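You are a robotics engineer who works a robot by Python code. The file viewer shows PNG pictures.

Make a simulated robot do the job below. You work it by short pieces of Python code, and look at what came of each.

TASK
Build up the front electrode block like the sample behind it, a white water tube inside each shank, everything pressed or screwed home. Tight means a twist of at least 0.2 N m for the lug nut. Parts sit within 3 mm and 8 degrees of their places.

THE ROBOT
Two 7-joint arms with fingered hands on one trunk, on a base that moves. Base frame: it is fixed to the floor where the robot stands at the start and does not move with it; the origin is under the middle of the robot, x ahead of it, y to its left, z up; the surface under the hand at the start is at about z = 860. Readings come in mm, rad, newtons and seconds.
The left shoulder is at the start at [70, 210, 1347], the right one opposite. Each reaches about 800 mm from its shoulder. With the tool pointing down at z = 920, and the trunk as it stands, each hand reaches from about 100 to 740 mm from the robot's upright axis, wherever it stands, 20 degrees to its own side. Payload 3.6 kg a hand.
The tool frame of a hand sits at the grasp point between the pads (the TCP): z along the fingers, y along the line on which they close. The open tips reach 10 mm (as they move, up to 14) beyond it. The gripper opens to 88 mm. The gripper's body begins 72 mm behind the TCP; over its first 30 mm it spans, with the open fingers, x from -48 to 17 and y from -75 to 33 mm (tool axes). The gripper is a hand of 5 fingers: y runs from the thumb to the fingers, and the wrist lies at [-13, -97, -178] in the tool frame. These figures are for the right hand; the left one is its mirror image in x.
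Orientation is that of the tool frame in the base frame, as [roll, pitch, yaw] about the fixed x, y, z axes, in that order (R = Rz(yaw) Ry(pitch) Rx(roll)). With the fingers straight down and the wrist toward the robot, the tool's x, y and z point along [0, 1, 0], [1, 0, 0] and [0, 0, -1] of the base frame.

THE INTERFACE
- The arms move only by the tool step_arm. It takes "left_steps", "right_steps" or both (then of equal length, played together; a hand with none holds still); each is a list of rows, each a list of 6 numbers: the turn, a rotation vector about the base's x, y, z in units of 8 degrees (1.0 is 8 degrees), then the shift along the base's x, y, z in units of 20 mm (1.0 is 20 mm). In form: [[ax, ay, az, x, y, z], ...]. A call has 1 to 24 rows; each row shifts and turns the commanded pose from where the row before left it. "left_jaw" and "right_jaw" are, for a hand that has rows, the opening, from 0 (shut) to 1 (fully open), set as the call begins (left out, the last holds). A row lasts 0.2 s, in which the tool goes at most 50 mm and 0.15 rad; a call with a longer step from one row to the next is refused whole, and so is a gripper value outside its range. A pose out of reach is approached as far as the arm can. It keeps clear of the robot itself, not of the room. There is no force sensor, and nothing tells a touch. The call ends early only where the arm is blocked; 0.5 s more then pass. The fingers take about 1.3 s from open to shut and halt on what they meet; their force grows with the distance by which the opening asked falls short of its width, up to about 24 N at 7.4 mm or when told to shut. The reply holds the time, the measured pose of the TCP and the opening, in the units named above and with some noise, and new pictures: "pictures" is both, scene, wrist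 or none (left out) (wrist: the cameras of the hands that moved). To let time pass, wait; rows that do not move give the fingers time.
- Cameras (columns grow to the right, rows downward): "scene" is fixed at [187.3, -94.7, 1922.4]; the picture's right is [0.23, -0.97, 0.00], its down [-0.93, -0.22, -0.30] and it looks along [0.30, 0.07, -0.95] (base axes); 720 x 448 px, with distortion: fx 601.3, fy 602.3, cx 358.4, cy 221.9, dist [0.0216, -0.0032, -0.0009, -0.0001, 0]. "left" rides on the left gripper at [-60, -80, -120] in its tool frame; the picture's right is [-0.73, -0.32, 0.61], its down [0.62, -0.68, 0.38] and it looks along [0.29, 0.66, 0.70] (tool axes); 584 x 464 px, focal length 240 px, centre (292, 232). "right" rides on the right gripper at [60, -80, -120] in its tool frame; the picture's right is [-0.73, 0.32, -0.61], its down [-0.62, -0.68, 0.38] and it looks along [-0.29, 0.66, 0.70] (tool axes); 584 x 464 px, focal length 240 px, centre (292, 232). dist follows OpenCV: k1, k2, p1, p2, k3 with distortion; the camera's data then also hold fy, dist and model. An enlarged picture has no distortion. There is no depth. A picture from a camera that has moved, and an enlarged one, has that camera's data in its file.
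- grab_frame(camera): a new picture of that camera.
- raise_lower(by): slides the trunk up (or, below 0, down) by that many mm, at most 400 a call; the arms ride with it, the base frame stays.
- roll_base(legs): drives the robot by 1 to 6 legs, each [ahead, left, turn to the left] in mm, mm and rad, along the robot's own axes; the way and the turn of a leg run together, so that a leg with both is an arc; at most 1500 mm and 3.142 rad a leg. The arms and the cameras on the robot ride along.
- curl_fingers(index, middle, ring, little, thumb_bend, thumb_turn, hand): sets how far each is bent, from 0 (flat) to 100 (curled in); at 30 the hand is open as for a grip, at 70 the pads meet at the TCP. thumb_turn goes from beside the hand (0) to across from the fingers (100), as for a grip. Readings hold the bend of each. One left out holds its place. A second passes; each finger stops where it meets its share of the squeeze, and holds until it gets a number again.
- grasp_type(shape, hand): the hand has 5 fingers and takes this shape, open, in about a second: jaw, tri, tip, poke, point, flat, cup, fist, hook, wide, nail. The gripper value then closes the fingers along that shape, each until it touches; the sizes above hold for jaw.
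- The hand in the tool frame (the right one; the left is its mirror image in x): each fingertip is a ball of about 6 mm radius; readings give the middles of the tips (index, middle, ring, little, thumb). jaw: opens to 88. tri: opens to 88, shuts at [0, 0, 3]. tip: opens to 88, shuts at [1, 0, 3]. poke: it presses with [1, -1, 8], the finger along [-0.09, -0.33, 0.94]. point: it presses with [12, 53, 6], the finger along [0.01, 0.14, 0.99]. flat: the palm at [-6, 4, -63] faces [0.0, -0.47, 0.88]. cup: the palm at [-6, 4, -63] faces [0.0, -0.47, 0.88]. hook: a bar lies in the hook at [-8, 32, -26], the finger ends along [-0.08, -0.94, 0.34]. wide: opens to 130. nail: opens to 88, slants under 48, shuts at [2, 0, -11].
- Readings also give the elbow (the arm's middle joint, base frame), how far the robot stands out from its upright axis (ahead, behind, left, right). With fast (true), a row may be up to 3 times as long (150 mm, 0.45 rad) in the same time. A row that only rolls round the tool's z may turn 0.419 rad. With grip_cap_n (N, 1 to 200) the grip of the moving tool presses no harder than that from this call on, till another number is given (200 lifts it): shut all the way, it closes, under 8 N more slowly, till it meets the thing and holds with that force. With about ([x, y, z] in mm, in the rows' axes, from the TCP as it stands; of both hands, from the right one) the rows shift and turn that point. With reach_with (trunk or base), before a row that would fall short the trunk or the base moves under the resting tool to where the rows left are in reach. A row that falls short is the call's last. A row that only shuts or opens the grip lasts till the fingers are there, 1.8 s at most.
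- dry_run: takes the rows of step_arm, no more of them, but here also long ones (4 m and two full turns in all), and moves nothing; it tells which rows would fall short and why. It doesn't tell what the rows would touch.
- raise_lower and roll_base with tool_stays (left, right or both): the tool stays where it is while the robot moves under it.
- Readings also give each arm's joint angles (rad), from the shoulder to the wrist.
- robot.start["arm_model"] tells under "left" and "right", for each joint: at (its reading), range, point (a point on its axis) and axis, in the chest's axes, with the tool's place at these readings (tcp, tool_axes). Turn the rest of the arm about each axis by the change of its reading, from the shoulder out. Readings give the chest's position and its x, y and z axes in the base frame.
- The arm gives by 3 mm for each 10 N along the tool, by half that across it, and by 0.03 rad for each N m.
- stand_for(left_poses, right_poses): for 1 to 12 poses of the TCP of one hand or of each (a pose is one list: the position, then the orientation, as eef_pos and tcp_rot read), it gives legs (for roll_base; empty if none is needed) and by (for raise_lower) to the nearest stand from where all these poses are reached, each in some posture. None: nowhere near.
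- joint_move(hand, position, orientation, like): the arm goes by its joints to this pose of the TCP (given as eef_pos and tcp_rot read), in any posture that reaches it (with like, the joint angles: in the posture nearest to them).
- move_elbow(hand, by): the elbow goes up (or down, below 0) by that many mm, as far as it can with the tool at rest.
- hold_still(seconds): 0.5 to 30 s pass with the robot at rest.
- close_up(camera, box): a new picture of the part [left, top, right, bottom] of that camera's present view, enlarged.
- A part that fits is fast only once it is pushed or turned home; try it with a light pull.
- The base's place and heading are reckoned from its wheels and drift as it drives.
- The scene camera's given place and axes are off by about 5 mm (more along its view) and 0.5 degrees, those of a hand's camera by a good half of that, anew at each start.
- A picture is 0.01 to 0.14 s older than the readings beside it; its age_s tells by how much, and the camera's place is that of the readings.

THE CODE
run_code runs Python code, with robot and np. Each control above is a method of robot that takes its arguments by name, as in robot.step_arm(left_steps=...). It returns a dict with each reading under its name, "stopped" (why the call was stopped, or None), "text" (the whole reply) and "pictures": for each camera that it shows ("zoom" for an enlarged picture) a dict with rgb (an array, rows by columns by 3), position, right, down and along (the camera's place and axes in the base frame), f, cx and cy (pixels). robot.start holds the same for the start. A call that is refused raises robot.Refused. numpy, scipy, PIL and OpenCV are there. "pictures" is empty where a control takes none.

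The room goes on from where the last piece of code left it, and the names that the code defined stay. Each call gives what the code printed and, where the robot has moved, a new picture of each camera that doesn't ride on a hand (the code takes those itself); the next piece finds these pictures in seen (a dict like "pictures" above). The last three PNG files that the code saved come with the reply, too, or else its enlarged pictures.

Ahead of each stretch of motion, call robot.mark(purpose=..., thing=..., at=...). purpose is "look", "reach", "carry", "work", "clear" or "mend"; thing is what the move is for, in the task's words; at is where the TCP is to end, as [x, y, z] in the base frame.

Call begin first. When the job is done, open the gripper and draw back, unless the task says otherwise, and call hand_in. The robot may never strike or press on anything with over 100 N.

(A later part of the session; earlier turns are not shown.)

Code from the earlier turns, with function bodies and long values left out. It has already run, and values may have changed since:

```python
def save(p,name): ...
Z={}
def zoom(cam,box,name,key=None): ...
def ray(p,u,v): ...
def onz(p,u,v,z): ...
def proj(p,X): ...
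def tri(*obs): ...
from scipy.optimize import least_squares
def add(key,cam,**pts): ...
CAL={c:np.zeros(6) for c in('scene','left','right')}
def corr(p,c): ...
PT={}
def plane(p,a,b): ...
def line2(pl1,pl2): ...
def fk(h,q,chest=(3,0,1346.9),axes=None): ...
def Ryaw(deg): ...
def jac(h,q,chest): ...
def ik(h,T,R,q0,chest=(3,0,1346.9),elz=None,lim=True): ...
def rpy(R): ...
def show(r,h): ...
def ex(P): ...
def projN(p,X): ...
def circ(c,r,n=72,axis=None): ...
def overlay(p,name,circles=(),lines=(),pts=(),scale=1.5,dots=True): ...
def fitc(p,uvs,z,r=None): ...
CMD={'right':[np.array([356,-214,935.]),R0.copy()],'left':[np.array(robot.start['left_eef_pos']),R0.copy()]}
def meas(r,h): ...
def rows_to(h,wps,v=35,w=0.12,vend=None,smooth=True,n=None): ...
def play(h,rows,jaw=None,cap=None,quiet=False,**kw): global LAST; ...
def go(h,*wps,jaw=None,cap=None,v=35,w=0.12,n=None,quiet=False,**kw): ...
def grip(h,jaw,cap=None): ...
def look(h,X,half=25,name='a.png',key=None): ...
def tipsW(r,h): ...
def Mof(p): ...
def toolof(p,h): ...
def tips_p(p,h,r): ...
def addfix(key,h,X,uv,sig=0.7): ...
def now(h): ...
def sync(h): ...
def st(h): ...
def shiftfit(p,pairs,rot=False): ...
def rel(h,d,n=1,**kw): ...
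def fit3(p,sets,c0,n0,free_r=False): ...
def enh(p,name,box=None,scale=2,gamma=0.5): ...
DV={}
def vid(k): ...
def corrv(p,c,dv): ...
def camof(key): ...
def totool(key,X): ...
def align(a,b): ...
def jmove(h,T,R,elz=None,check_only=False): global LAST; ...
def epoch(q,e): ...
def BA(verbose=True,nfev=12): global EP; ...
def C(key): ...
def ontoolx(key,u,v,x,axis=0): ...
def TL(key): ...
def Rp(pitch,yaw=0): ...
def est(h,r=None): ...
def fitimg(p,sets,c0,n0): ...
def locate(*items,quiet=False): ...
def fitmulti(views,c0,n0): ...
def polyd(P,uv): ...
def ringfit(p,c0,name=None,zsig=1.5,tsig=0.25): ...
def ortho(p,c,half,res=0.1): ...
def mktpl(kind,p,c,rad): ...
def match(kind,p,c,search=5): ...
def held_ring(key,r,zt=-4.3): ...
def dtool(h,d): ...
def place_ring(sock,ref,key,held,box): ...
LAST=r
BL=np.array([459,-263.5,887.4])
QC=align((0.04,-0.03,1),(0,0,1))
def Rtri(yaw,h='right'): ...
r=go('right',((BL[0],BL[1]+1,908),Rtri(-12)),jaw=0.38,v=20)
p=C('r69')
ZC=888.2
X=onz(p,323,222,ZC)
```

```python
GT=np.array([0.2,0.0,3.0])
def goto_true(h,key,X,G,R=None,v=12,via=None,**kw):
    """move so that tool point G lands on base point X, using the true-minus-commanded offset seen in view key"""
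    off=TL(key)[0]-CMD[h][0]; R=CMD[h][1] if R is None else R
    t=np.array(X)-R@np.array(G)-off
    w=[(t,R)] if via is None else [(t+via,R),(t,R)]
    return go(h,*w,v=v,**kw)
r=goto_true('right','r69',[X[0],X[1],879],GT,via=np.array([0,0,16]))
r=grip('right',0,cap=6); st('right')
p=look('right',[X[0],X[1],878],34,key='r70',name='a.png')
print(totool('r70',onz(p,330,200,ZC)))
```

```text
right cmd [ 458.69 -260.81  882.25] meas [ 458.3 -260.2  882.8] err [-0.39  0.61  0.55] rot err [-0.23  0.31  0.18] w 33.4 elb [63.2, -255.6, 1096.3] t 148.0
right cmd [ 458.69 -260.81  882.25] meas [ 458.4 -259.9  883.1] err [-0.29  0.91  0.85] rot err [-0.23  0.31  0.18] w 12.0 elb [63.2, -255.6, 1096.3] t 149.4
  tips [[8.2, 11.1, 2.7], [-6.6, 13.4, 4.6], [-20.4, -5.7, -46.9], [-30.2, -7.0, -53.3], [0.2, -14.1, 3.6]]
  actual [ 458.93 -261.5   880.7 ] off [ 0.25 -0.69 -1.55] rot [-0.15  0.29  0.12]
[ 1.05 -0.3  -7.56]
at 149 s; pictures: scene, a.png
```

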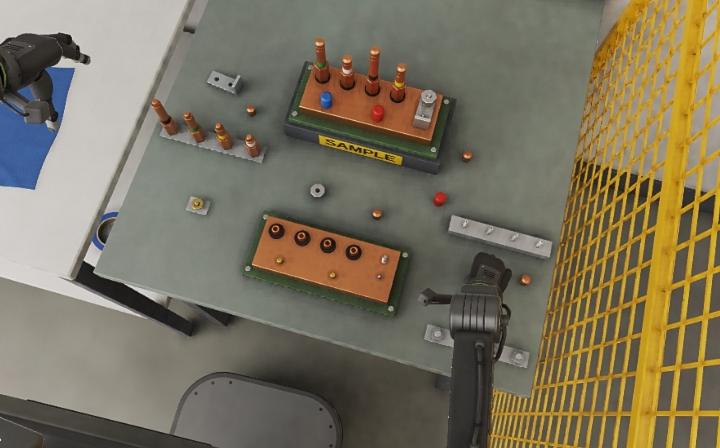

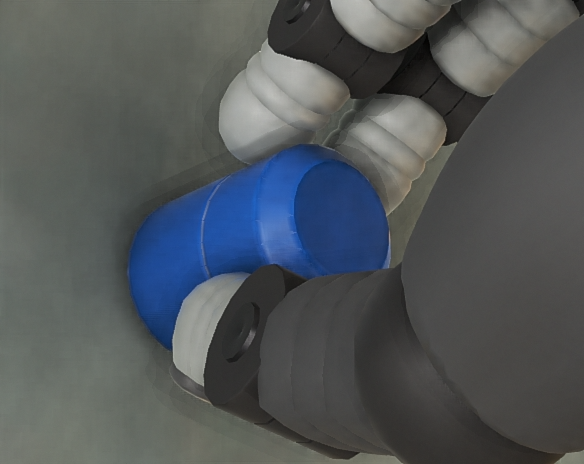

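```python
pB=PT['pB']; Rw=Rtri(-2); c0=CMD['right'][0].copy()
robot.mark(purpose='carry',thing='blue cap',at=[pB[0],pB[1],921])
tgt=pB+[0,0,5.5]-Rw@np.array([1.3,-1.2,21])
r=go('right',c0+[0,2,14],((445,-205,935),Rtri(-10)),((412,-120,950),Rtri(-6)),((tgt[0],tgt[1]-25,950),Rw),(tgt,Rw),v=40); st('right'); print(r['right_fingertips'])
p=look('right',pB+[0,0,10],32,key='r71',name='a.png')
zoom('right',[150,90,420,400],'b.png','r71_b')
```

```text
right cmd [407.17  76.98 941.2 ] meas [407.2  78.6 941.2] err [ 0.03  1.62 -0.  ] rot err [-0.28  0.26  0.09] w 11.7 elb [68.5, -80.1, 1039.2] t 152.9
  actual [408.51  77.44 939.86] off [ 1.35  0.47 -1.34] rot [-0.14  0.18  0.22]
[[6.3, 10.0, 3.0], [-8.0, 13.2, 4.2], [-21.5, -4.1, -55.9], [-31.2, -6.0, -58.0], [0.3, -12.8, 2.2]]
at 153 s; pictures: scene, a.png, b.png
```

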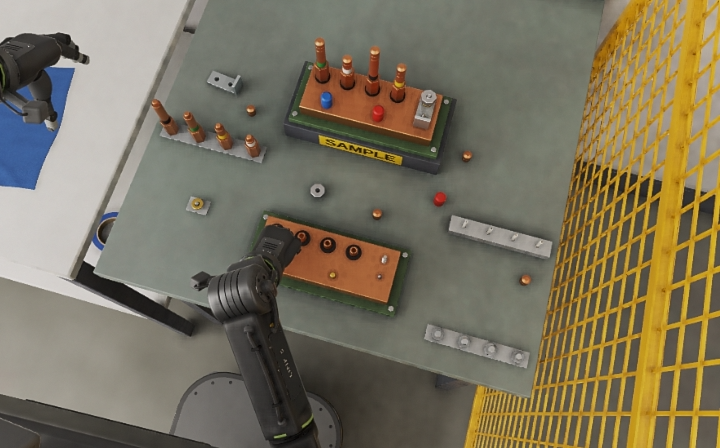

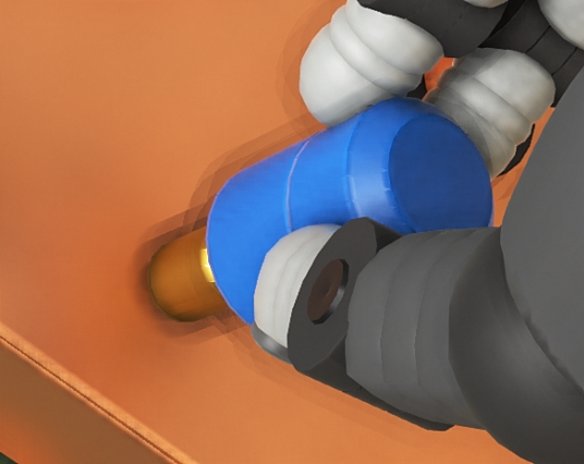

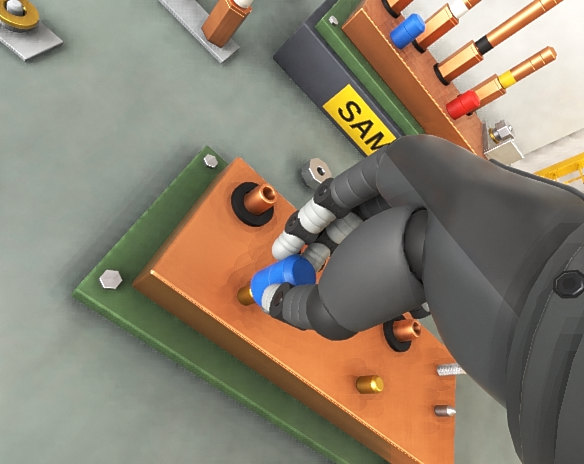

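```python
locate(('r71_b',dict(s1=(269,194),bBL=(210,160),bFL=(110,279),pR=(379,385),s4=(415,329),nut=(320,172),pin=(455,412))))
DV[vid('r71')]=DV[vid('r71_b')]
def circ3(t):
    A=np.array([t[0],t[1],t[4]],float); M=2*(A[1:,:2]-A[0,:2]); b=(A[1:,:2]**2).sum(1)-(A[0,:2]**2).sum(); c=np.linalg.solve(M,b)
    return np.array([c[0],c[1],A[:,2].mean()]),np.linalg.norm(A[0,:2]-c)
def fitcyl(key,sets,c0,grip=None,gs=0.8,lines=()):
    """coaxial circles in one view; c = centre at offset 0; grip = tool point that the axis goes through; lines = (uvs, radius) on the side silhouettes"""
    p=C(key); T,R=TL(key)
    def f(x):
        n=np.array([x[3],x[4],1.]); n/=np.linalg.norm(n); e=[]
        for uvs,rad,off in sets: e+=list(polyd(projN(p,circ(x[:3]+n*off,rad,72,n)),np.array(uvs,float))/1.5)
        for uvs,rad in lines:
            for uv in uvs:
                o,d=ray(p,*uv); m=np.cross(d,n); m/=np.linalg.norm(m); e.append((abs((o-x[:3])@m)-rad)/0.15)
        if grip is not None:
            g=T+R@np.array(grip)-x[:3]; e+=list((g-n*(g@n))/gs)
        return np.array(e+[x[3]/0.3,x[4]/0.3])
    s=least_squares(f,[*c0,0,0],x_scale=[1,1,1,.05,.05],loss='soft_l1'); x=s.x; n=np.array([x[3],x[4],1.]); n/=np.linalg.norm(n)
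    return x[:3],n,np.abs(s.fun).max()
g,Rg=circ3(LAST['right_fingertips']); print(g,Rg)
sets=[([(393,145),(390,180),(400,215),(420,114),(488,185)],7,0),([(347,165),(352,135),(352,200)],10,-3),([(309,140),(292,170),(285,205),(290,230)],10,-14),([(207,235),(213,200),(215,280),(235,312)],10,-28)]
c,n,e=fitcyl('r71',sets,(407,77,948),g,lines=[([(250,165),(340,122)],10)]); print(c,n,e,'bottom',c-28*n,'peg',PT['pB'],totool('r71',c))
p=C('r71'); overlay(p,'a.png',circles=[(c,7,n),(c-3*n,10,n),(c-14*n,10,n),(c-28*n,10,n),((*pB[:2],900.3),5.5),(pB-[0,0,1.2],5.5)])
```

```text
view shift [-0.13  0.02  0.97] max res 1.5 TCP [408.39  77.46 940.84]
[-3.37  0.35  3.13] 13.655771111626938
[409.73  74.01 945.23] [ 0.03 -0.01  1.  ] 3.23579315650222 bottom [409.    74.37 917.24] peg [406.61  77.46 914.64] [-3.59  1.57 -4.2 ]
at 153 s; pictures: a.png
```

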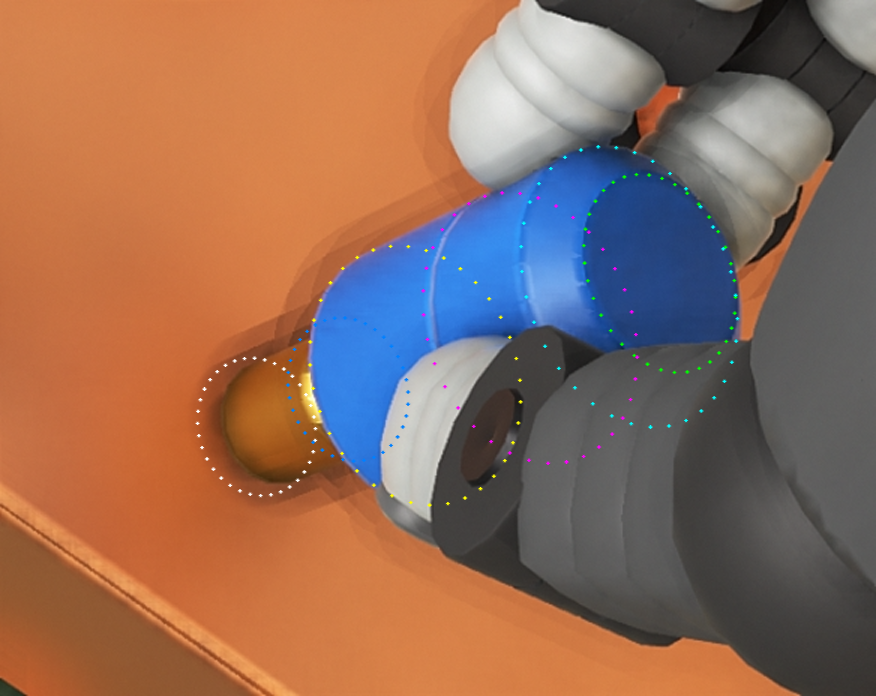

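```python
p=C('r71')
print(fitc(p,[(148,280),(155,255),(158,305),(185,321),(170,242)],900.5))
print('pB from close view',onz(C('r65p'),338,228,914.7),fitc(C('r65p'),[(226,230),(235,195),(238,268),(262,280),(262,175)],900.5))
print('r22',onz(C('r22_b'),59,303,914.7),fitc(C('r22_b'),[(33,340),(50,356),(75,361),(100,352),(108,338)],900.5))
p2=look('right',pB+[0,0,10],32,key='r72',name='a.png'); print(np.abs(Z['r72']['rgb'].astype(float)-Z['r71']['rgb']).mean())
```

```text
(array([407.79,  76.36,   4.86]), np.float64(0.07900735383126545))
pB from close view [406.75  75.62 914.7 ] (array([406.76,  75.55,   4.98]), np.float64(0.07191428809617229))
r22 [406.56  77.49 914.7 ] (array([407.08,  77.54,   4.93]), np.float64(0.0976692443310565))
1.248222474807117
at 153 s; pictures: a.png
```

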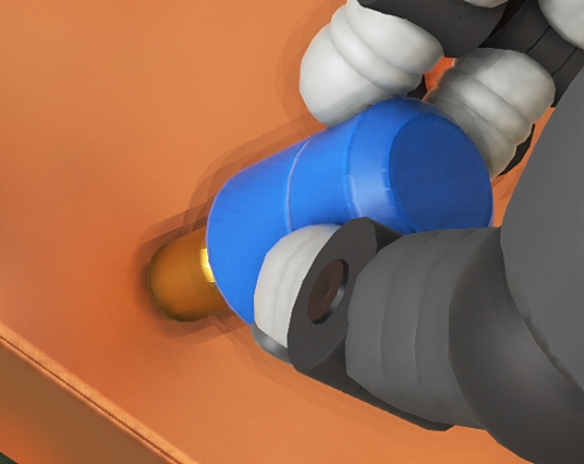

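```python
c0=CMD['right'][0].copy()
r=go('right',c0+[-1.4,2.3,-0.5],c0+[-1.4,2.3,-9],v=4,n=4); st('right'); print(r['right_fingertips'])
p=look('right',pB+[0,0,6],32,key='r73',name='a.png')
overlay(p,'a.png',circles=[((407.5,76.6,900.5),5),((407.5,76.6,908.2),10),((407.5,76.6,936.2),7)])
```

```text
right cmd [405.77  79.28 932.2 ] meas [406.5  80.2 932.7] err [0.73 0.92 0.5 ] rot err [-0.29  0.09  0.09] w 10.4 elb [70.3, -80.5, 1037.2] t 154.0
  actual [407.42  77.47 932.34] off [ 1.65 -1.81  0.14] rot [-0.19  0.16  0.01]
[[6.3, 10.0, 3.0], [-8.0, 13.2, 4.2], [-22.5, -3.8, -54.6], [-31.0, -4.0, -59.3], [0.0, -13.3, 2.6]]
at 154 s; pictures: scene, a.png
```

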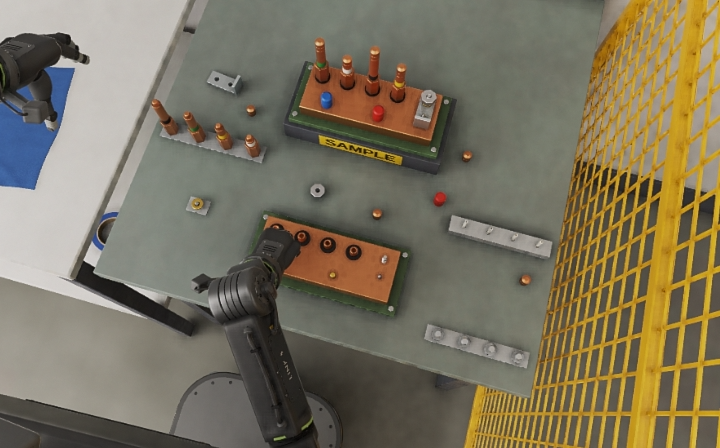

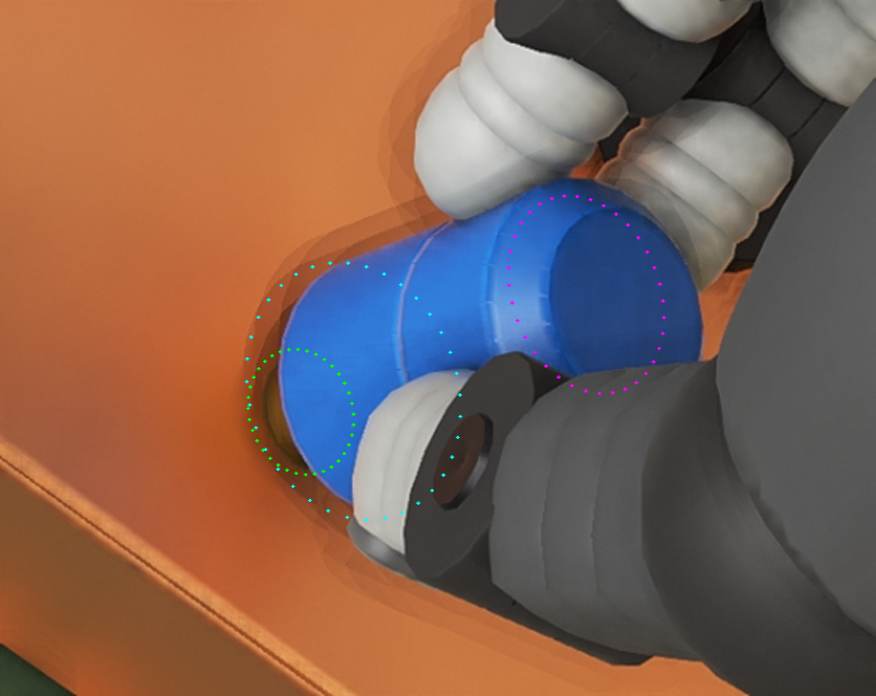

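```python
robot.mark(purpose='work',thing='blue cap',at=[406,79,921])
c0=CMD['right'][0].copy()
r=go('right',c0+[0,0.5,-14],v=4,n=4,cap=18); st('right'); print(r['right_fingertips'])
p=look('right',pB+[0,0,2],32,key='r74',name='a.png')
zoom('right',[150,90,420,400],'b.png','r74_b')
```

```text
right cmd [405.77  79.78 918.2 ] meas [407.5  80.2 922.4] err [1.73 0.42 4.2 ] rot err [-0.23 -0.08 -0.07] w 10.3 elb [64.9, -83.4, 1038.1] t 155.2
  actual [407.85  78.63 920.59] off [ 2.09 -1.15  2.39] rot [-0.13 -0.14 -0.03]
[[6.2, 7.5, 3.0], [-5.7, 13.4, 2.6], [-20.8, -4.3, -55.0], [-31.3, -4.3, -58.4], [0.2, -12.1, 1.8]]
at 155 s; pictures: scene, a.png, b.png
```

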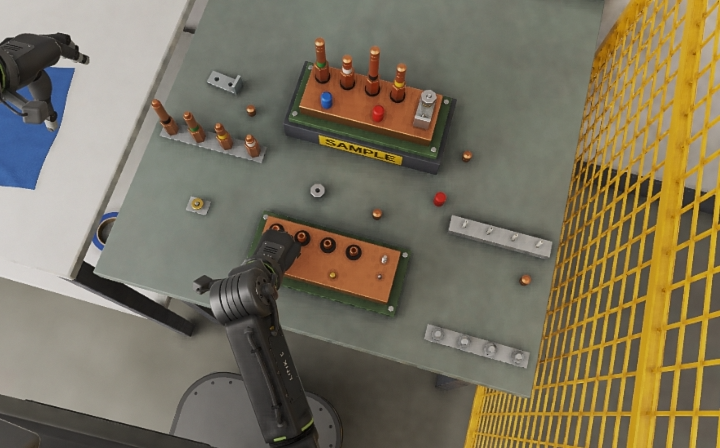

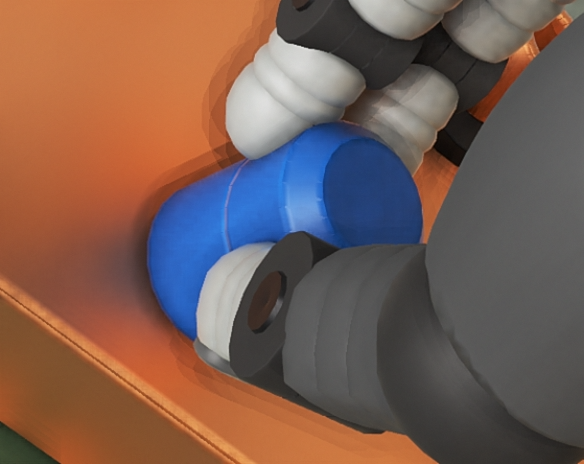

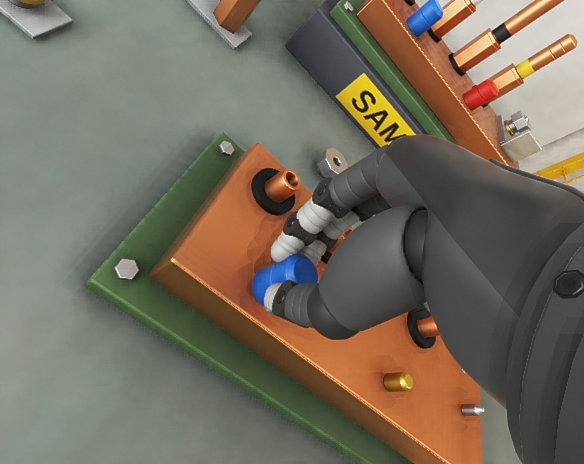

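```python
add('r71_b','right',s1=(269,194),bBL=(210,160),bFL=(110,279),pR=(379,385),s4=(415,329),nut=(320,172),pin=(455,412))
add('r65p','right',pB=(338,228)); add('r65','right',bBL=(39,75))
add('r74_b','right',s1=(292,179),bBL=(226,147),bFL=(127,268),pR=(408,382),nut=(336,159),pin=(484,411),cFL=(172,261))
add('r53_b','right',s1=(297,170),s2=(382,241),pB=(270,301),pR=(454,426),nut=(397,163),bFL=(56,288),s4=(511,349))
add('r47_b','right',s1=(259,130),s2=(366,204),pB=(220,282),pR=(448,411),bBL=(214,87),nut=(416,101))
add('s66','scene',s1=(92,105),s2=(208,137),s3=(326,170),s4=(443,202),pB=(111,245),pR=(349,312),stud=(584,234),pin=(562,317),bBR=(676,223),bBL=(49,53))
BA(verbose=False); print(CAL['right'],{k:PT[k].round(1) for k in('pB','pR','s1','s2','s3','s4','stud','pin','cFL','nut')})
DV[vid('r74')]=DV[vid('r74_b')]
def onaxis(p,u,v,xy):
    o,d=ray(p,u,v); t=((np.array(xy[:2])-o[:2])@d[:2])/(d[:2]@d[:2]); X=o+t*d; return X,np.linalg.norm(X[:2]-np.array(xy[:2]))
p=C('r74'); pB=PT['pB']; ZB=PT['cFL'][2]
overlay(p,'a.png',circles=[((*pB[:2],ZB),10),((*pB[:2],ZB+28),7),((*pB[:2],ZB+14),10),((*pB[:2],ZB+25),10)])
```

```text
[-0.    0.    0.    1.1   0.79 -9.1 ] {'pB': array([407. ,  76.9, 914.4]), 'pR': array([402.9, -17.8, 914.5]), 's1': array([457.9,  97.8, 919. ]), 's2': array([456. ,  50.7, 918.9]), 's3': array([453.6,   3.7, 919. ]), 's4': array([451.9, -43.1, 918.9]), 'stud': array([449.6, -98.1, 928.6]), 'pin': array([419.4, -96.8, 914.9]), 'cFL': array([391.1, 123.6, 900. ]), 'nut': array([558.6,  50.6, 878.3])}
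at 155 s; pictures: a.png
```

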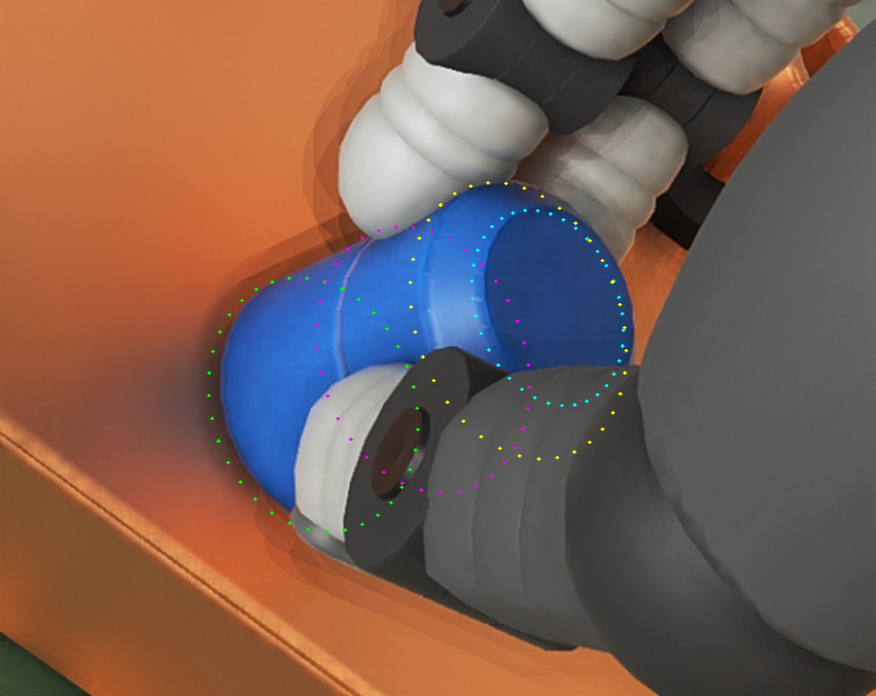

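```python
r=rel('right',(0,0,-5),n=2,cap=24); st('right'); print(r['right_fingertips'])
p=look('right',pB+[0,0,2],32,key='r75',name='a.png')
zoom('right',[150,90,420,400],'b.png','r75_b')
mktpl('bolt',C('r74_b'),PT['bFL'],7)
mktpl('bolt2',C('r74_b'),PT['bBL'],7)
mktpl('captop',C('r74'),np.array([*pB[:2],928.]),9)
for k in ('r74','r75'):
    q=corr(Z[k+'_b'],CAL['right']); q2=corr(Z[k],CAL['right'])
    print(k,[(match(a,q,PT[n])[0]-PT[n]).round(1) for a,n in(('bolt','bFL'),('bolt2','bBL'),('boss','s1'))],match('captop',q2,np.array([*pB[:2],928.]))[0]-[*pB[:2],928.])
```

```text
right cmd [405.77  79.78 913.2 ] meas [405.7  83.4 920.3] err [-0.07  3.62  7.1 ] rot err [-0.13 -0.32  0.17] w 8.8 elb [64.9, -83.4, 1038.1] t 156.1
  actual [404.5   81.97 919.38] off [-1.27  2.19  6.18] rot [ 0.15 -0.29  0.17]
[[6.5, 4.7, 1.1], [-3.9, 12.9, 4.2], [-20.8, -4.3, -55.0], [-31.3, -4.3, -58.4], [-1.6, -10.0, 0.8]]
r74 [array([ 0. , -0.1,  0. ]), array([-0.2, -0.1,  0. ]), array([-0.3, -0.6,  0. ])] [-0.1  0.1  0. ]
r75 [array([-1.5,  0.9,  0. ]), array([-1.7,  1. ,  0. ]), array([-1.7,  0.3,  0. ])] [-1.2  1.   0. ]
at 156 s; pictures: scene, a.png, b.png
```

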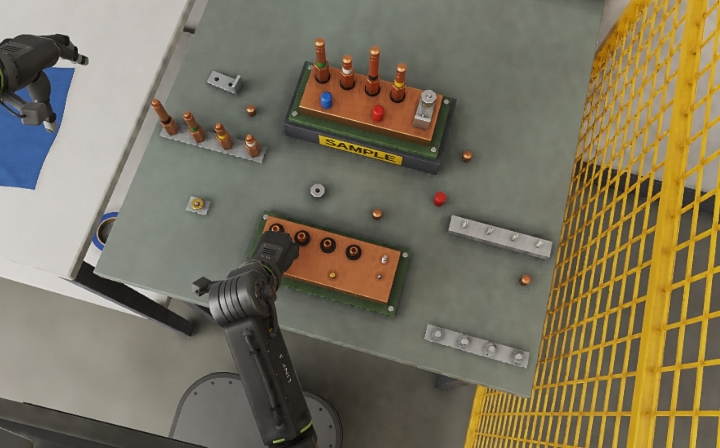

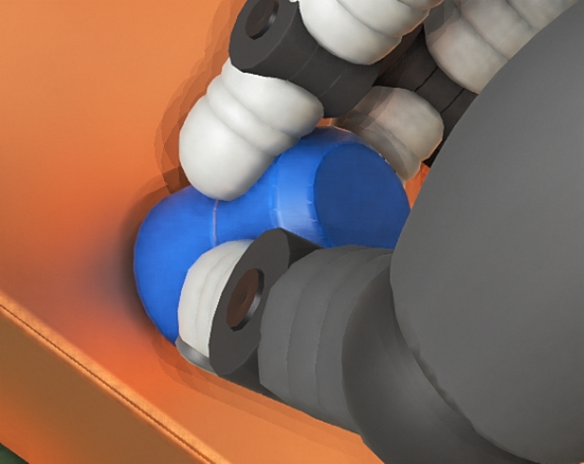

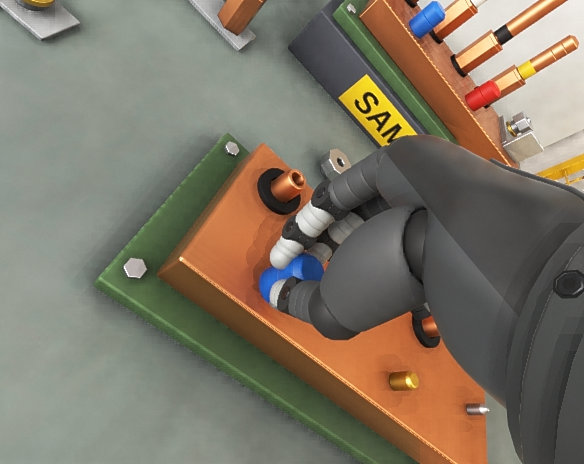

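```python
r=rel('right',(0.5,-1.5,11.5),n=3,cap=6); st('right'); print(r['right_fingertips'])
p=look('right',pB+[0,0,2],32,key='r76',name='a.png')
zoom('right',[150,90,420,400],'b.png','r76_b')
for k in ('r76',):
    q=corr(Z[k+'_b'],CAL['right']); q2=corr(Z[k],CAL['right'])
    print(k,[(match(a,q,PT[n])[0]-PT[n]).round(1) for a,n in(('bolt','bFL'),('bolt2','bBL'),('boss','s1'))],match('captop',q2,np.array([*pB[:2],928.]))[0]-[*pB[:2],928.])
```

```text
right cmd [406.27  78.28 924.7 ] meas [406.4  80.8 923. ] err [ 0.13  2.52 -1.7 ] rot err [-0.05  0.43  0.31] w 9.1 elb [64.9, -83.4, 1038.1] t 157.2
  actual [404.92  80.67 922.92] off [-1.34  2.39 -1.78] rot [-0.1   0.38  0.32]
[[7.3, 5.6, 1.5], [-7.7, 13.1, 4.2], [-20.8, -4.3, -55.0], [-31.3, -4.3, -58.4], [-0.8, -10.4, 2.2]]
r76 [array([-0.2, -1.3,  0. ]), array([ 1. , -1.4,  0. ]), array([ 1.1, -2.5,  0. ])] [ 0.6 -2.4  0. ]
at 157 s; pictures: scene, a.png, b.png
```

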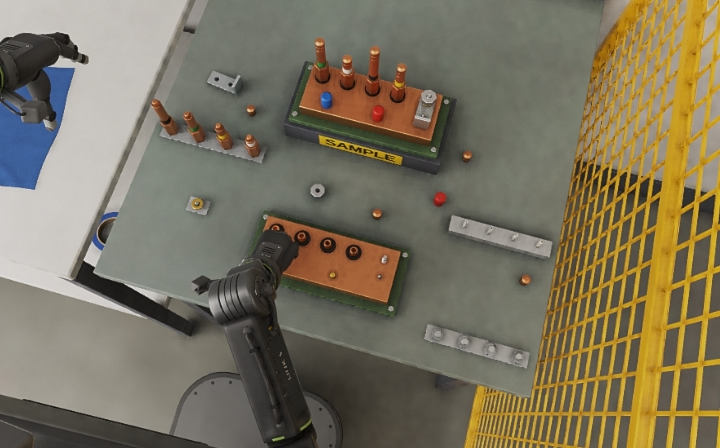

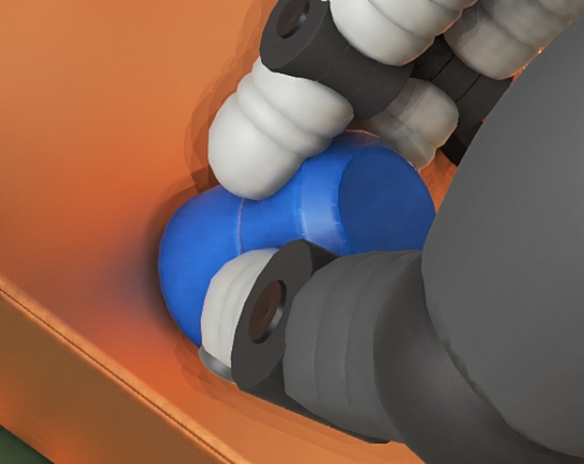

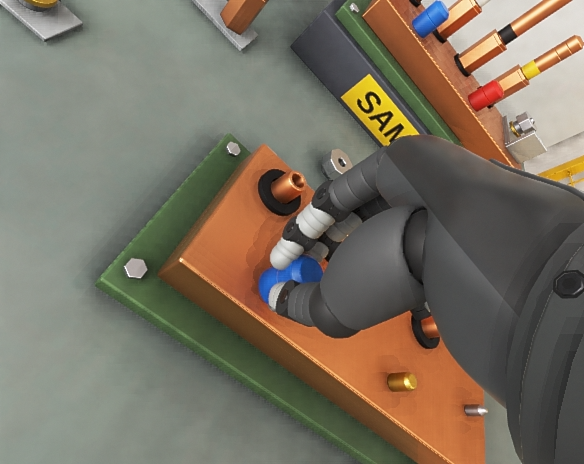

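```python
robot.mark(purpose='clear',thing='blue cap',at=[406,78,950])
r=grip('right',0.38,cap=200)
RD=PT['red'].copy(); c0=CMD['right'][0].copy()
robot.mark(purpose='reach',thing='red cap',at=[RD[0],RD[1],882])
r=go('right',c0+[0,0,22],((450,10,955),Rtri(-4)),((560,-130,940),Rtri(-7)),((RD[0],RD[1]+1,918),Rtri(-8)),((RD[0],RD[1]+1,906),Rtri(-8)),v=42); st('right')
p=look('right',RD+[0,0,-6],34,key='r77',name='a.png')
zoom('right',[20,60,420,400],'b.png','r77_b')
zoom('scene',[255,205,335,285],'c.png','s77')
```

```text
right cmd [406.27  78.28 924.7 ] meas [407.2  77.9 924.8] err [ 0.93 -0.38  0.1 ] rot err [-0.16  0.31  0.03] w 33.8 elb [66.5, -82.4, 1038.1] t 159.0
  tips [[7.2, 22.9, 3.2], [-7.0, 23.0, 3.6], [-21.3, -6.3, -47.2], [-31.3, -6.7, -53.1], [0.3, -23.6, 2.5]]
right cmd [ 594.19 -171.12  906.  ] meas [ 594.8 -169.3  907.8] err [0.61 1.82 1.8 ] rot err [0.19 0.11 0.13] w 33.4 elb [199.7, -178.2, 1082.8] t 161.6
  actual [ 594.45 -171.71  905.93] off [ 0.27 -0.59 -0.07] rot [0.15 0.17 0.23]
at 162 s; pictures: scene, a.png, b.png, c.png
```

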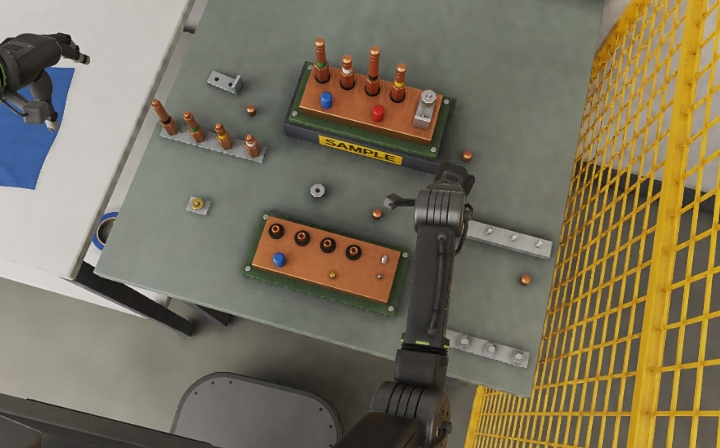

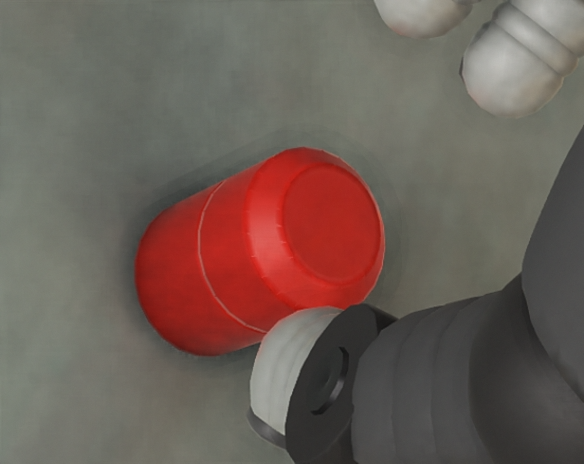

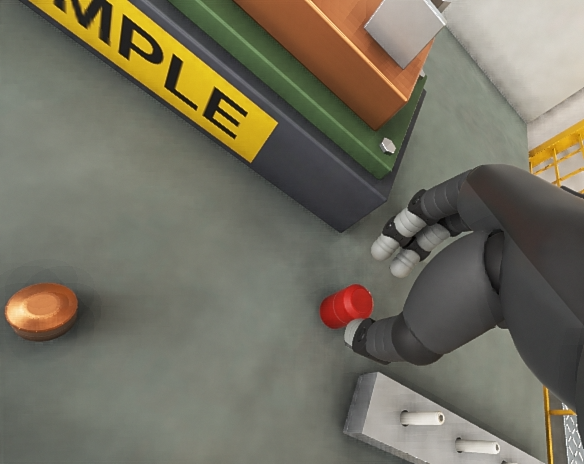

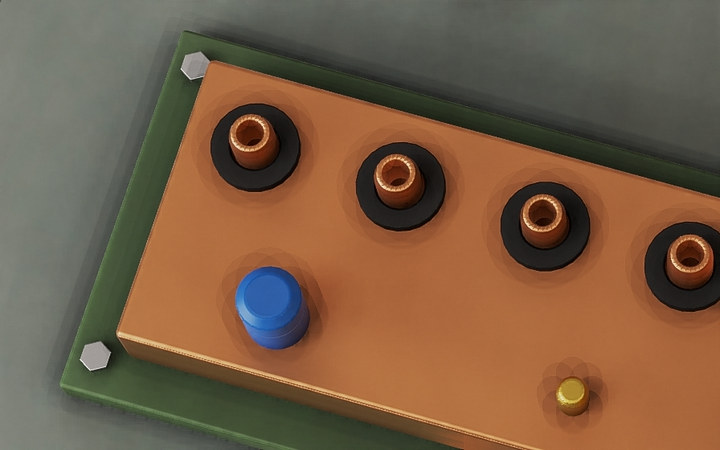

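```python
print('blue top',onaxis(C('s77'),268,294,onz(C('s77'),273,307,914.4)))
locate(('r77_b',dict(cap2=(41,303),t1=(441,418),t2=(497,449),SbFR=(388,145),rk1=(377,373))),('r77',dict(red=(330,224))))
X=onz(C('r77'),330,224,888.2); print(X,totool('r77',X))
r=goto_true('right','r77',[X[0],X[1],879],GT,via=np.array([0,0,14]))
r=grip('right',0.12,cap=12); st('right'); print(circ3(r['right_fingertips']))
p=look('right',[X[0],X[1],878],34,key='r78',name='a.png')
```

```text
blue top (array([407.4 ,  76.62, 929.85]), np.float64(0.27306963193802314))
view shift [0.06 0.43 0.05] max res 2.0 TCP [ 594.52 -171.27  905.98]
[ 594.51 -172.46  888.2 ] [-0.5  -0.32 17.81]
right cmd [ 594.08 -172.37  882.03] meas [ 594.9 -171.2  882.6] err [0.82 1.17 0.57] rot err [ 0.17 -0.    0.14] w 33.4 elb [198.2, -173.7, 1083.5] t 163.3
right cmd [ 594.08 -172.37  882.03] meas [ 593.3 -170.   883.2] err [-0.78  2.37  1.17] rot err [0.19 0.11 0.13] w 16.3 elb [199.2, -175.0, 1081.8] t 164.9
  tips [[7.4, 10.9, 3.1], [-8.1, 12.9, 3.4], [-21.5, -5.7, -49.6], [-30.1, -6.4, -54.8], [2.0, -11.8, 2.8]]
  actual [ 594.83 -171.32  881.75] off [ 0.76  1.05 -0.28] rot [0.15 0.08 0.14]
(array([-1.75,  1.08,  3.1 ]), np.float64(13.416804842752878))
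at 165 s; pictures: scene, a.png
```

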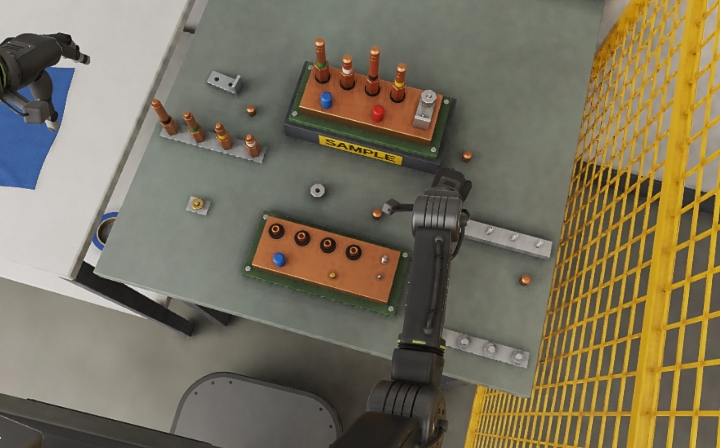

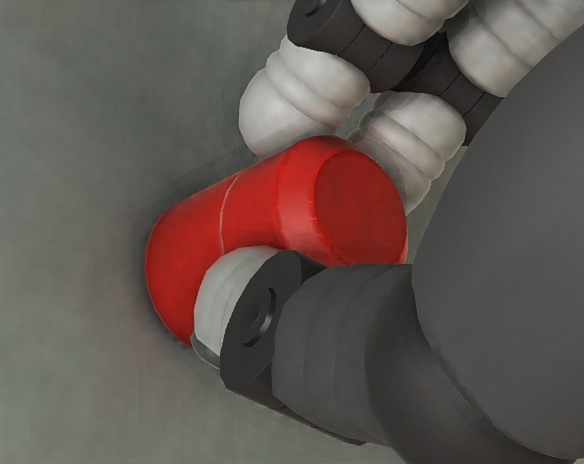

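```python
pR=PT['pR']; Rw=Rtri(-2); c0=CMD['right'][0].copy()
robot.mark(purpose='carry',thing='red cap',at=[pR[0],pR[1],921])
tgt=pR+[0,0,5.5]-Rw@np.array([-1.0,-0.2,22])-[0.8,0,0]
r=go('right',c0+[-2,2,16],((545,-130,950),Rtri(-6)),((460,-65,960),Rtri(-4)),((tgt[0]+8,tgt[1]-8,954),Rw),(tgt,Rw),v=38); st('right'); print(r['right_fingertips'],circ3(r['right_fingertips']))
p=look('right',pR+[0,0,10],32,key='r79',name='a.png')
zoom('right',[60,70,330,330],'b.png','r79_b')
```

```text
right cmd [401.75 -15.91 941.89] meas [404.6 -15.9 944.1] err [2.85 0.01 2.21] rot err [ 0.05 -0.09 -0.18] w 16.1 elb [50.1, -149.3, 1047.8] t 167.3
  actual [405.29 -17.11 943.13] off [ 3.54 -1.2   1.24] rot [ 0.2   0.05 -0.1 ]
[[7.2, 10.1, 2.0], [-8.1, 12.9, 3.4], [-21.0, -4.0, -54.7], [-31.4, -5.3, -59.5], [0.1, -13.6, 2.5]] (array([-2.54,  0.1 ,  2.63]), np.float64(13.954280919827603))
at 167 s; pictures: scene, a.png, b.png
```

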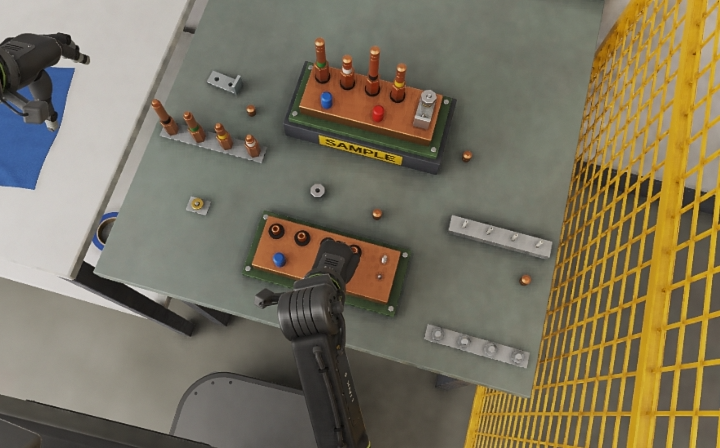

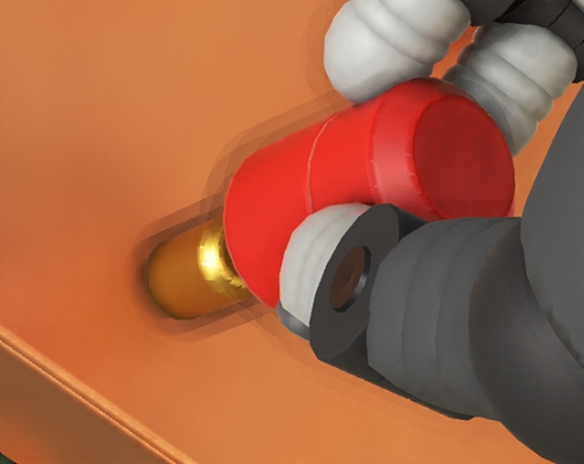

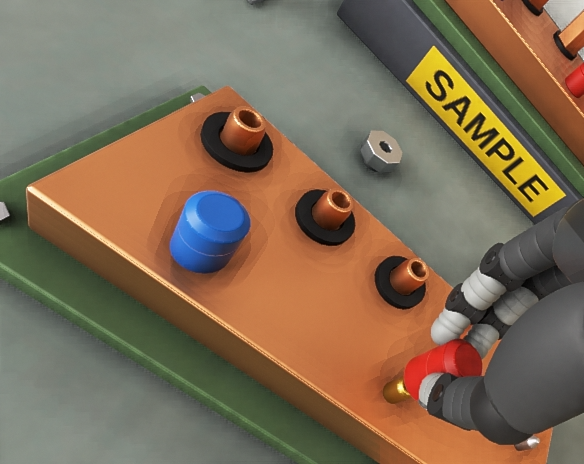

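```python
zoom('right',[100,140,190,230],'b.png','r79_c')
locate(('r79_b',dict(s1=(250,119),s2=(341,200),s3=(419,268),nut=(385,146),cFL=(27,188),pin=(539,442))))
DV[vid('r79')]=DV[vid('r79_b')]
g,Rg=circ3(LAST['right_fingertips'])
sets=[([(416,125),(413,160),(425,197),(445,95),(510,160)],7,0),([(369,150),(374,115),(374,185)],10,-3),([(331,117),(314,145),(307,185),(312,212)],10,-14),([(224,215),(230,182),(232,262),(255,295)],10,-28)]
c,n,e=fitcyl('r79',sets,(404,-19,950),g,lines=[([(270,145),(365,102)],10)]); b=c-28*n; print(c,n,e,'bottom',b)
p=C('r79'); pg,e=fitc(p,[(146,277),(153,252),(156,302),(183,319),(170,237)],900.3); print('peg',pg,e,PT['pR'])
overlay(p,'a.png',circles=[(c,7,n),(c-3*n,10,n),(c-14*n,10,n),(b,10,n),((*pg[:2],900.3),5),((*pg[:2],913.3),5)])
overlay(C('r79_c'),'b.png',circles=[((*pB[:2],900.2),10),((*pB[:2],928.2),7),((*pB[:2],914.2),10)])
```

```text
view shift [-0.03 -0.02  0.04] max res 1.4 TCP [405.26 -17.14 943.18]
[406.19 -20.59 948.53] [ 0.02 -0.02  1.  ] 3.9901169718048433 bottom [405.64 -19.9  920.55]
peg [403.59 -18.06   4.97] 0.09834003809540359 [402.95 -17.81 914.45]
at 167 s; pictures: a.png, b.png
```

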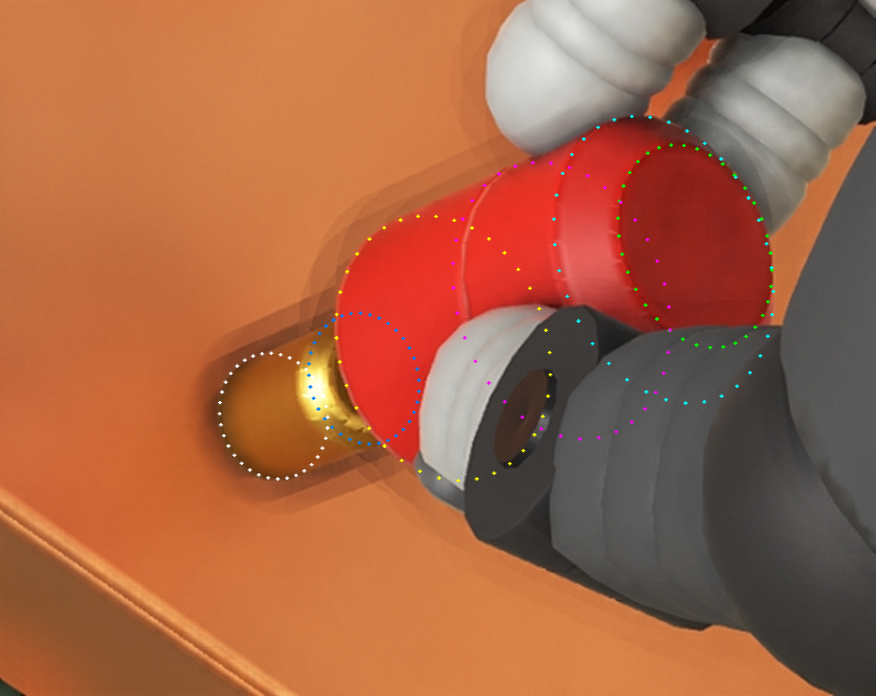

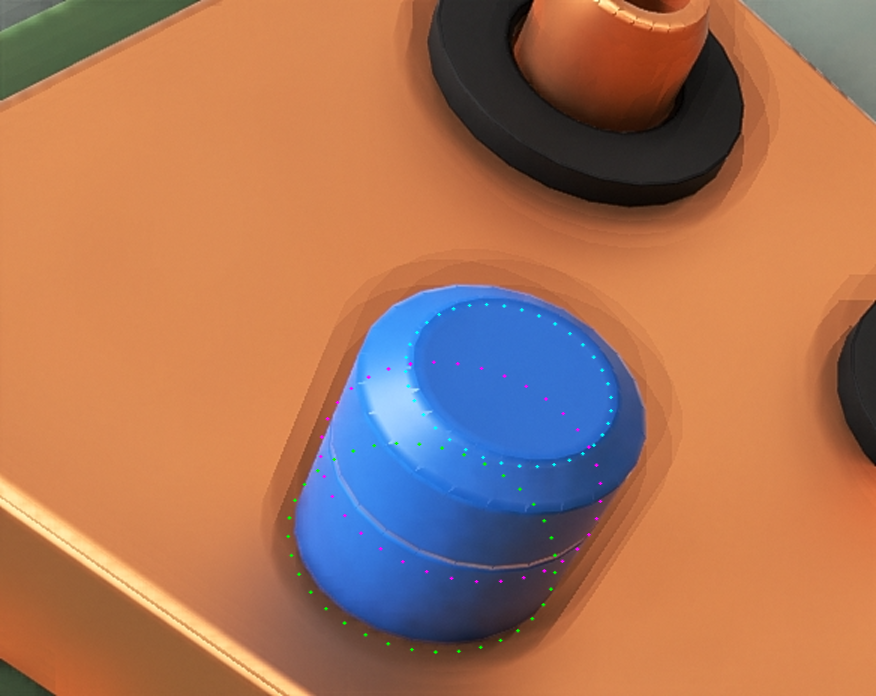

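```python
c0=CMD['right'][0].copy()
r=go('right',c0+[-2.1,1.9,-2],c0+[-2.1,1.9,-13],v=5); st('right')
p=look('right',pR+[0,0,6],32,key='r80',name='a.png')
if LAST['right_eef_pos'][2]-CMD['right'][0][2]<4.5:
    robot.mark(purpose='work',thing='red cap',at=[403,-15,922])
    r=go('right',c0+[-2.1,1.9,-26],v=4.5,jaw=0.06,cap=20); st('right'); print(r['right_fingertips'])
    p=look('right',pR+[0,0,2],32,key='r81',name='b.png')
    zoom('right',[60,70,330,330],'c.png','r81_b')
```

```text
right cmd [399.65 -14.01 928.89] meas [401.7 -15.1 930.9] err [ 2.05 -1.09  2.01] rot err [ 0.05 -0.09 -0.18] w 16.3 elb [40.6, -152.7, 1049.8] t 168.7
  actual [402.83 -15.02 929.58] off [ 3.17 -1.01  0.68] rot [ 0.1  -0.03  0.04]
right cmd [399.65 -14.01 915.89] meas [401.7 -12.4 921.9] err [2.05 1.61 6.01] rot err [ 0.05 -0.21 -0.01] w 14.4 elb [38.0, -146.7, 1049.6] t 169.9
  actual [402.87 -14.5  919.82] off [ 3.22 -0.49  3.93] rot [ 0.07 -0.25 -0.04]
[[6.5, 10.2, 2.5], [-5.7, 14.5, 3.2], [-21.0, -4.0, -54.7], [-31.4, -5.3, -59.5], [-1.1, -11.1, 1.8]]
at 170 s; pictures: scene, a.png, b.png, c.png
```

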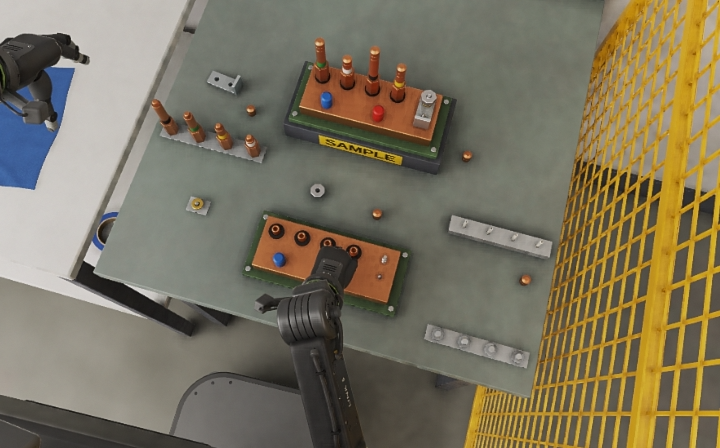

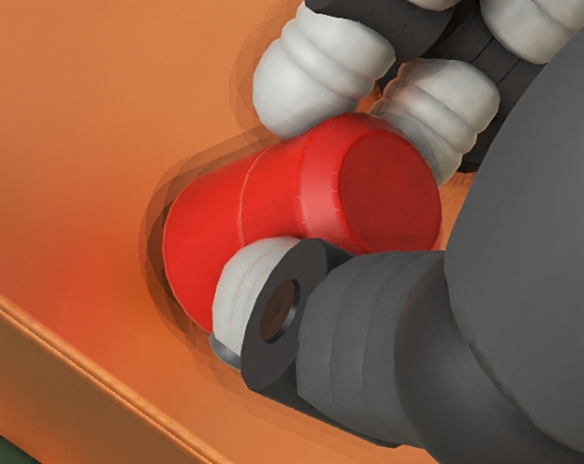

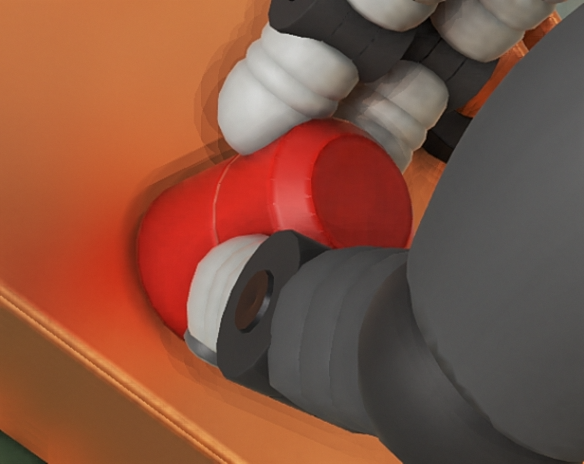

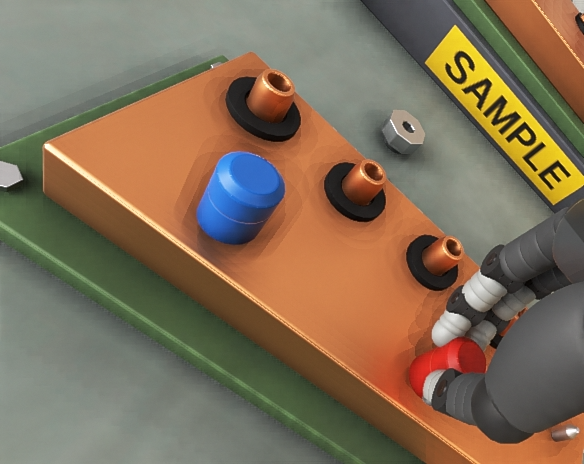

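```python
def auto_locate(key,items,quiet=False):
    DV.pop(vid(key),None); p=C(key); pairs={}
    for kind,n in items:
        X,s=match(kind,p,PT[n])
        if s>0.5: pairs[n]=proj(p,X)
    locate((key,pairs),quiet=quiet); return list(pairs)
mktpl('boss',C('r52'),onz(C('r52'),240,50,919),6.6)
locate(('r81_b',dict(s1=(279,81),s2=(372,171),s3=(452,246),nut=(408,127),cFL=(46,145),pin=(578,431))))
p=C('r81'); print(onaxis(p,362,193,pR))
overlay(p,'a.png',circles=[((*pR[:2],900.2),10),((*pR[:2],928.2),7),((*pR[:2],915.2),10)])
r=rel('right',(0,-0.5,8.5),n=3,jaw=0.12,cap=8); st('right')
p=look('right',pR+[0,0,2],32,key='r82',name='c.png')
zoom('right',[60,70,330,330],'c.png','r82_b'); print(auto_locate('r82_b',[('boss','s1'),('boss','s2'),('boss','s3')]))
overlay(C('r82'),'b.png',circles=[((*pR[:2],900.2),10),((*pR[:2],928.2),7),((*pR[:2],915.2),10)])
```

```text
view shift [-1.26 -0.29  1.31] max res 1.4 TCP [401.61 -14.79 921.13]
(array([403.11, -17.6 , 928.98]), np.float64(0.25795738810690805))
right cmd [399.65 -14.51 924.39] meas [401.4 -14.4 923.7] err [ 1.75  0.11 -0.69] rot err [0.12 0.13 0.04] w 15.3 elb [41.4, -146.5, 1048.8] t 171.1
  actual [401.35 -15.73 921.92] off [ 1.69 -1.21 -2.47] rot [0.16 0.09 0.01]
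view shift [0.52 0.96 1.16] max res 0.5 TCP [401.87 -14.77 923.08]
['s1', 's2', 's3']
at 171 s; pictures: scene, a.png, c.png, b.png
```

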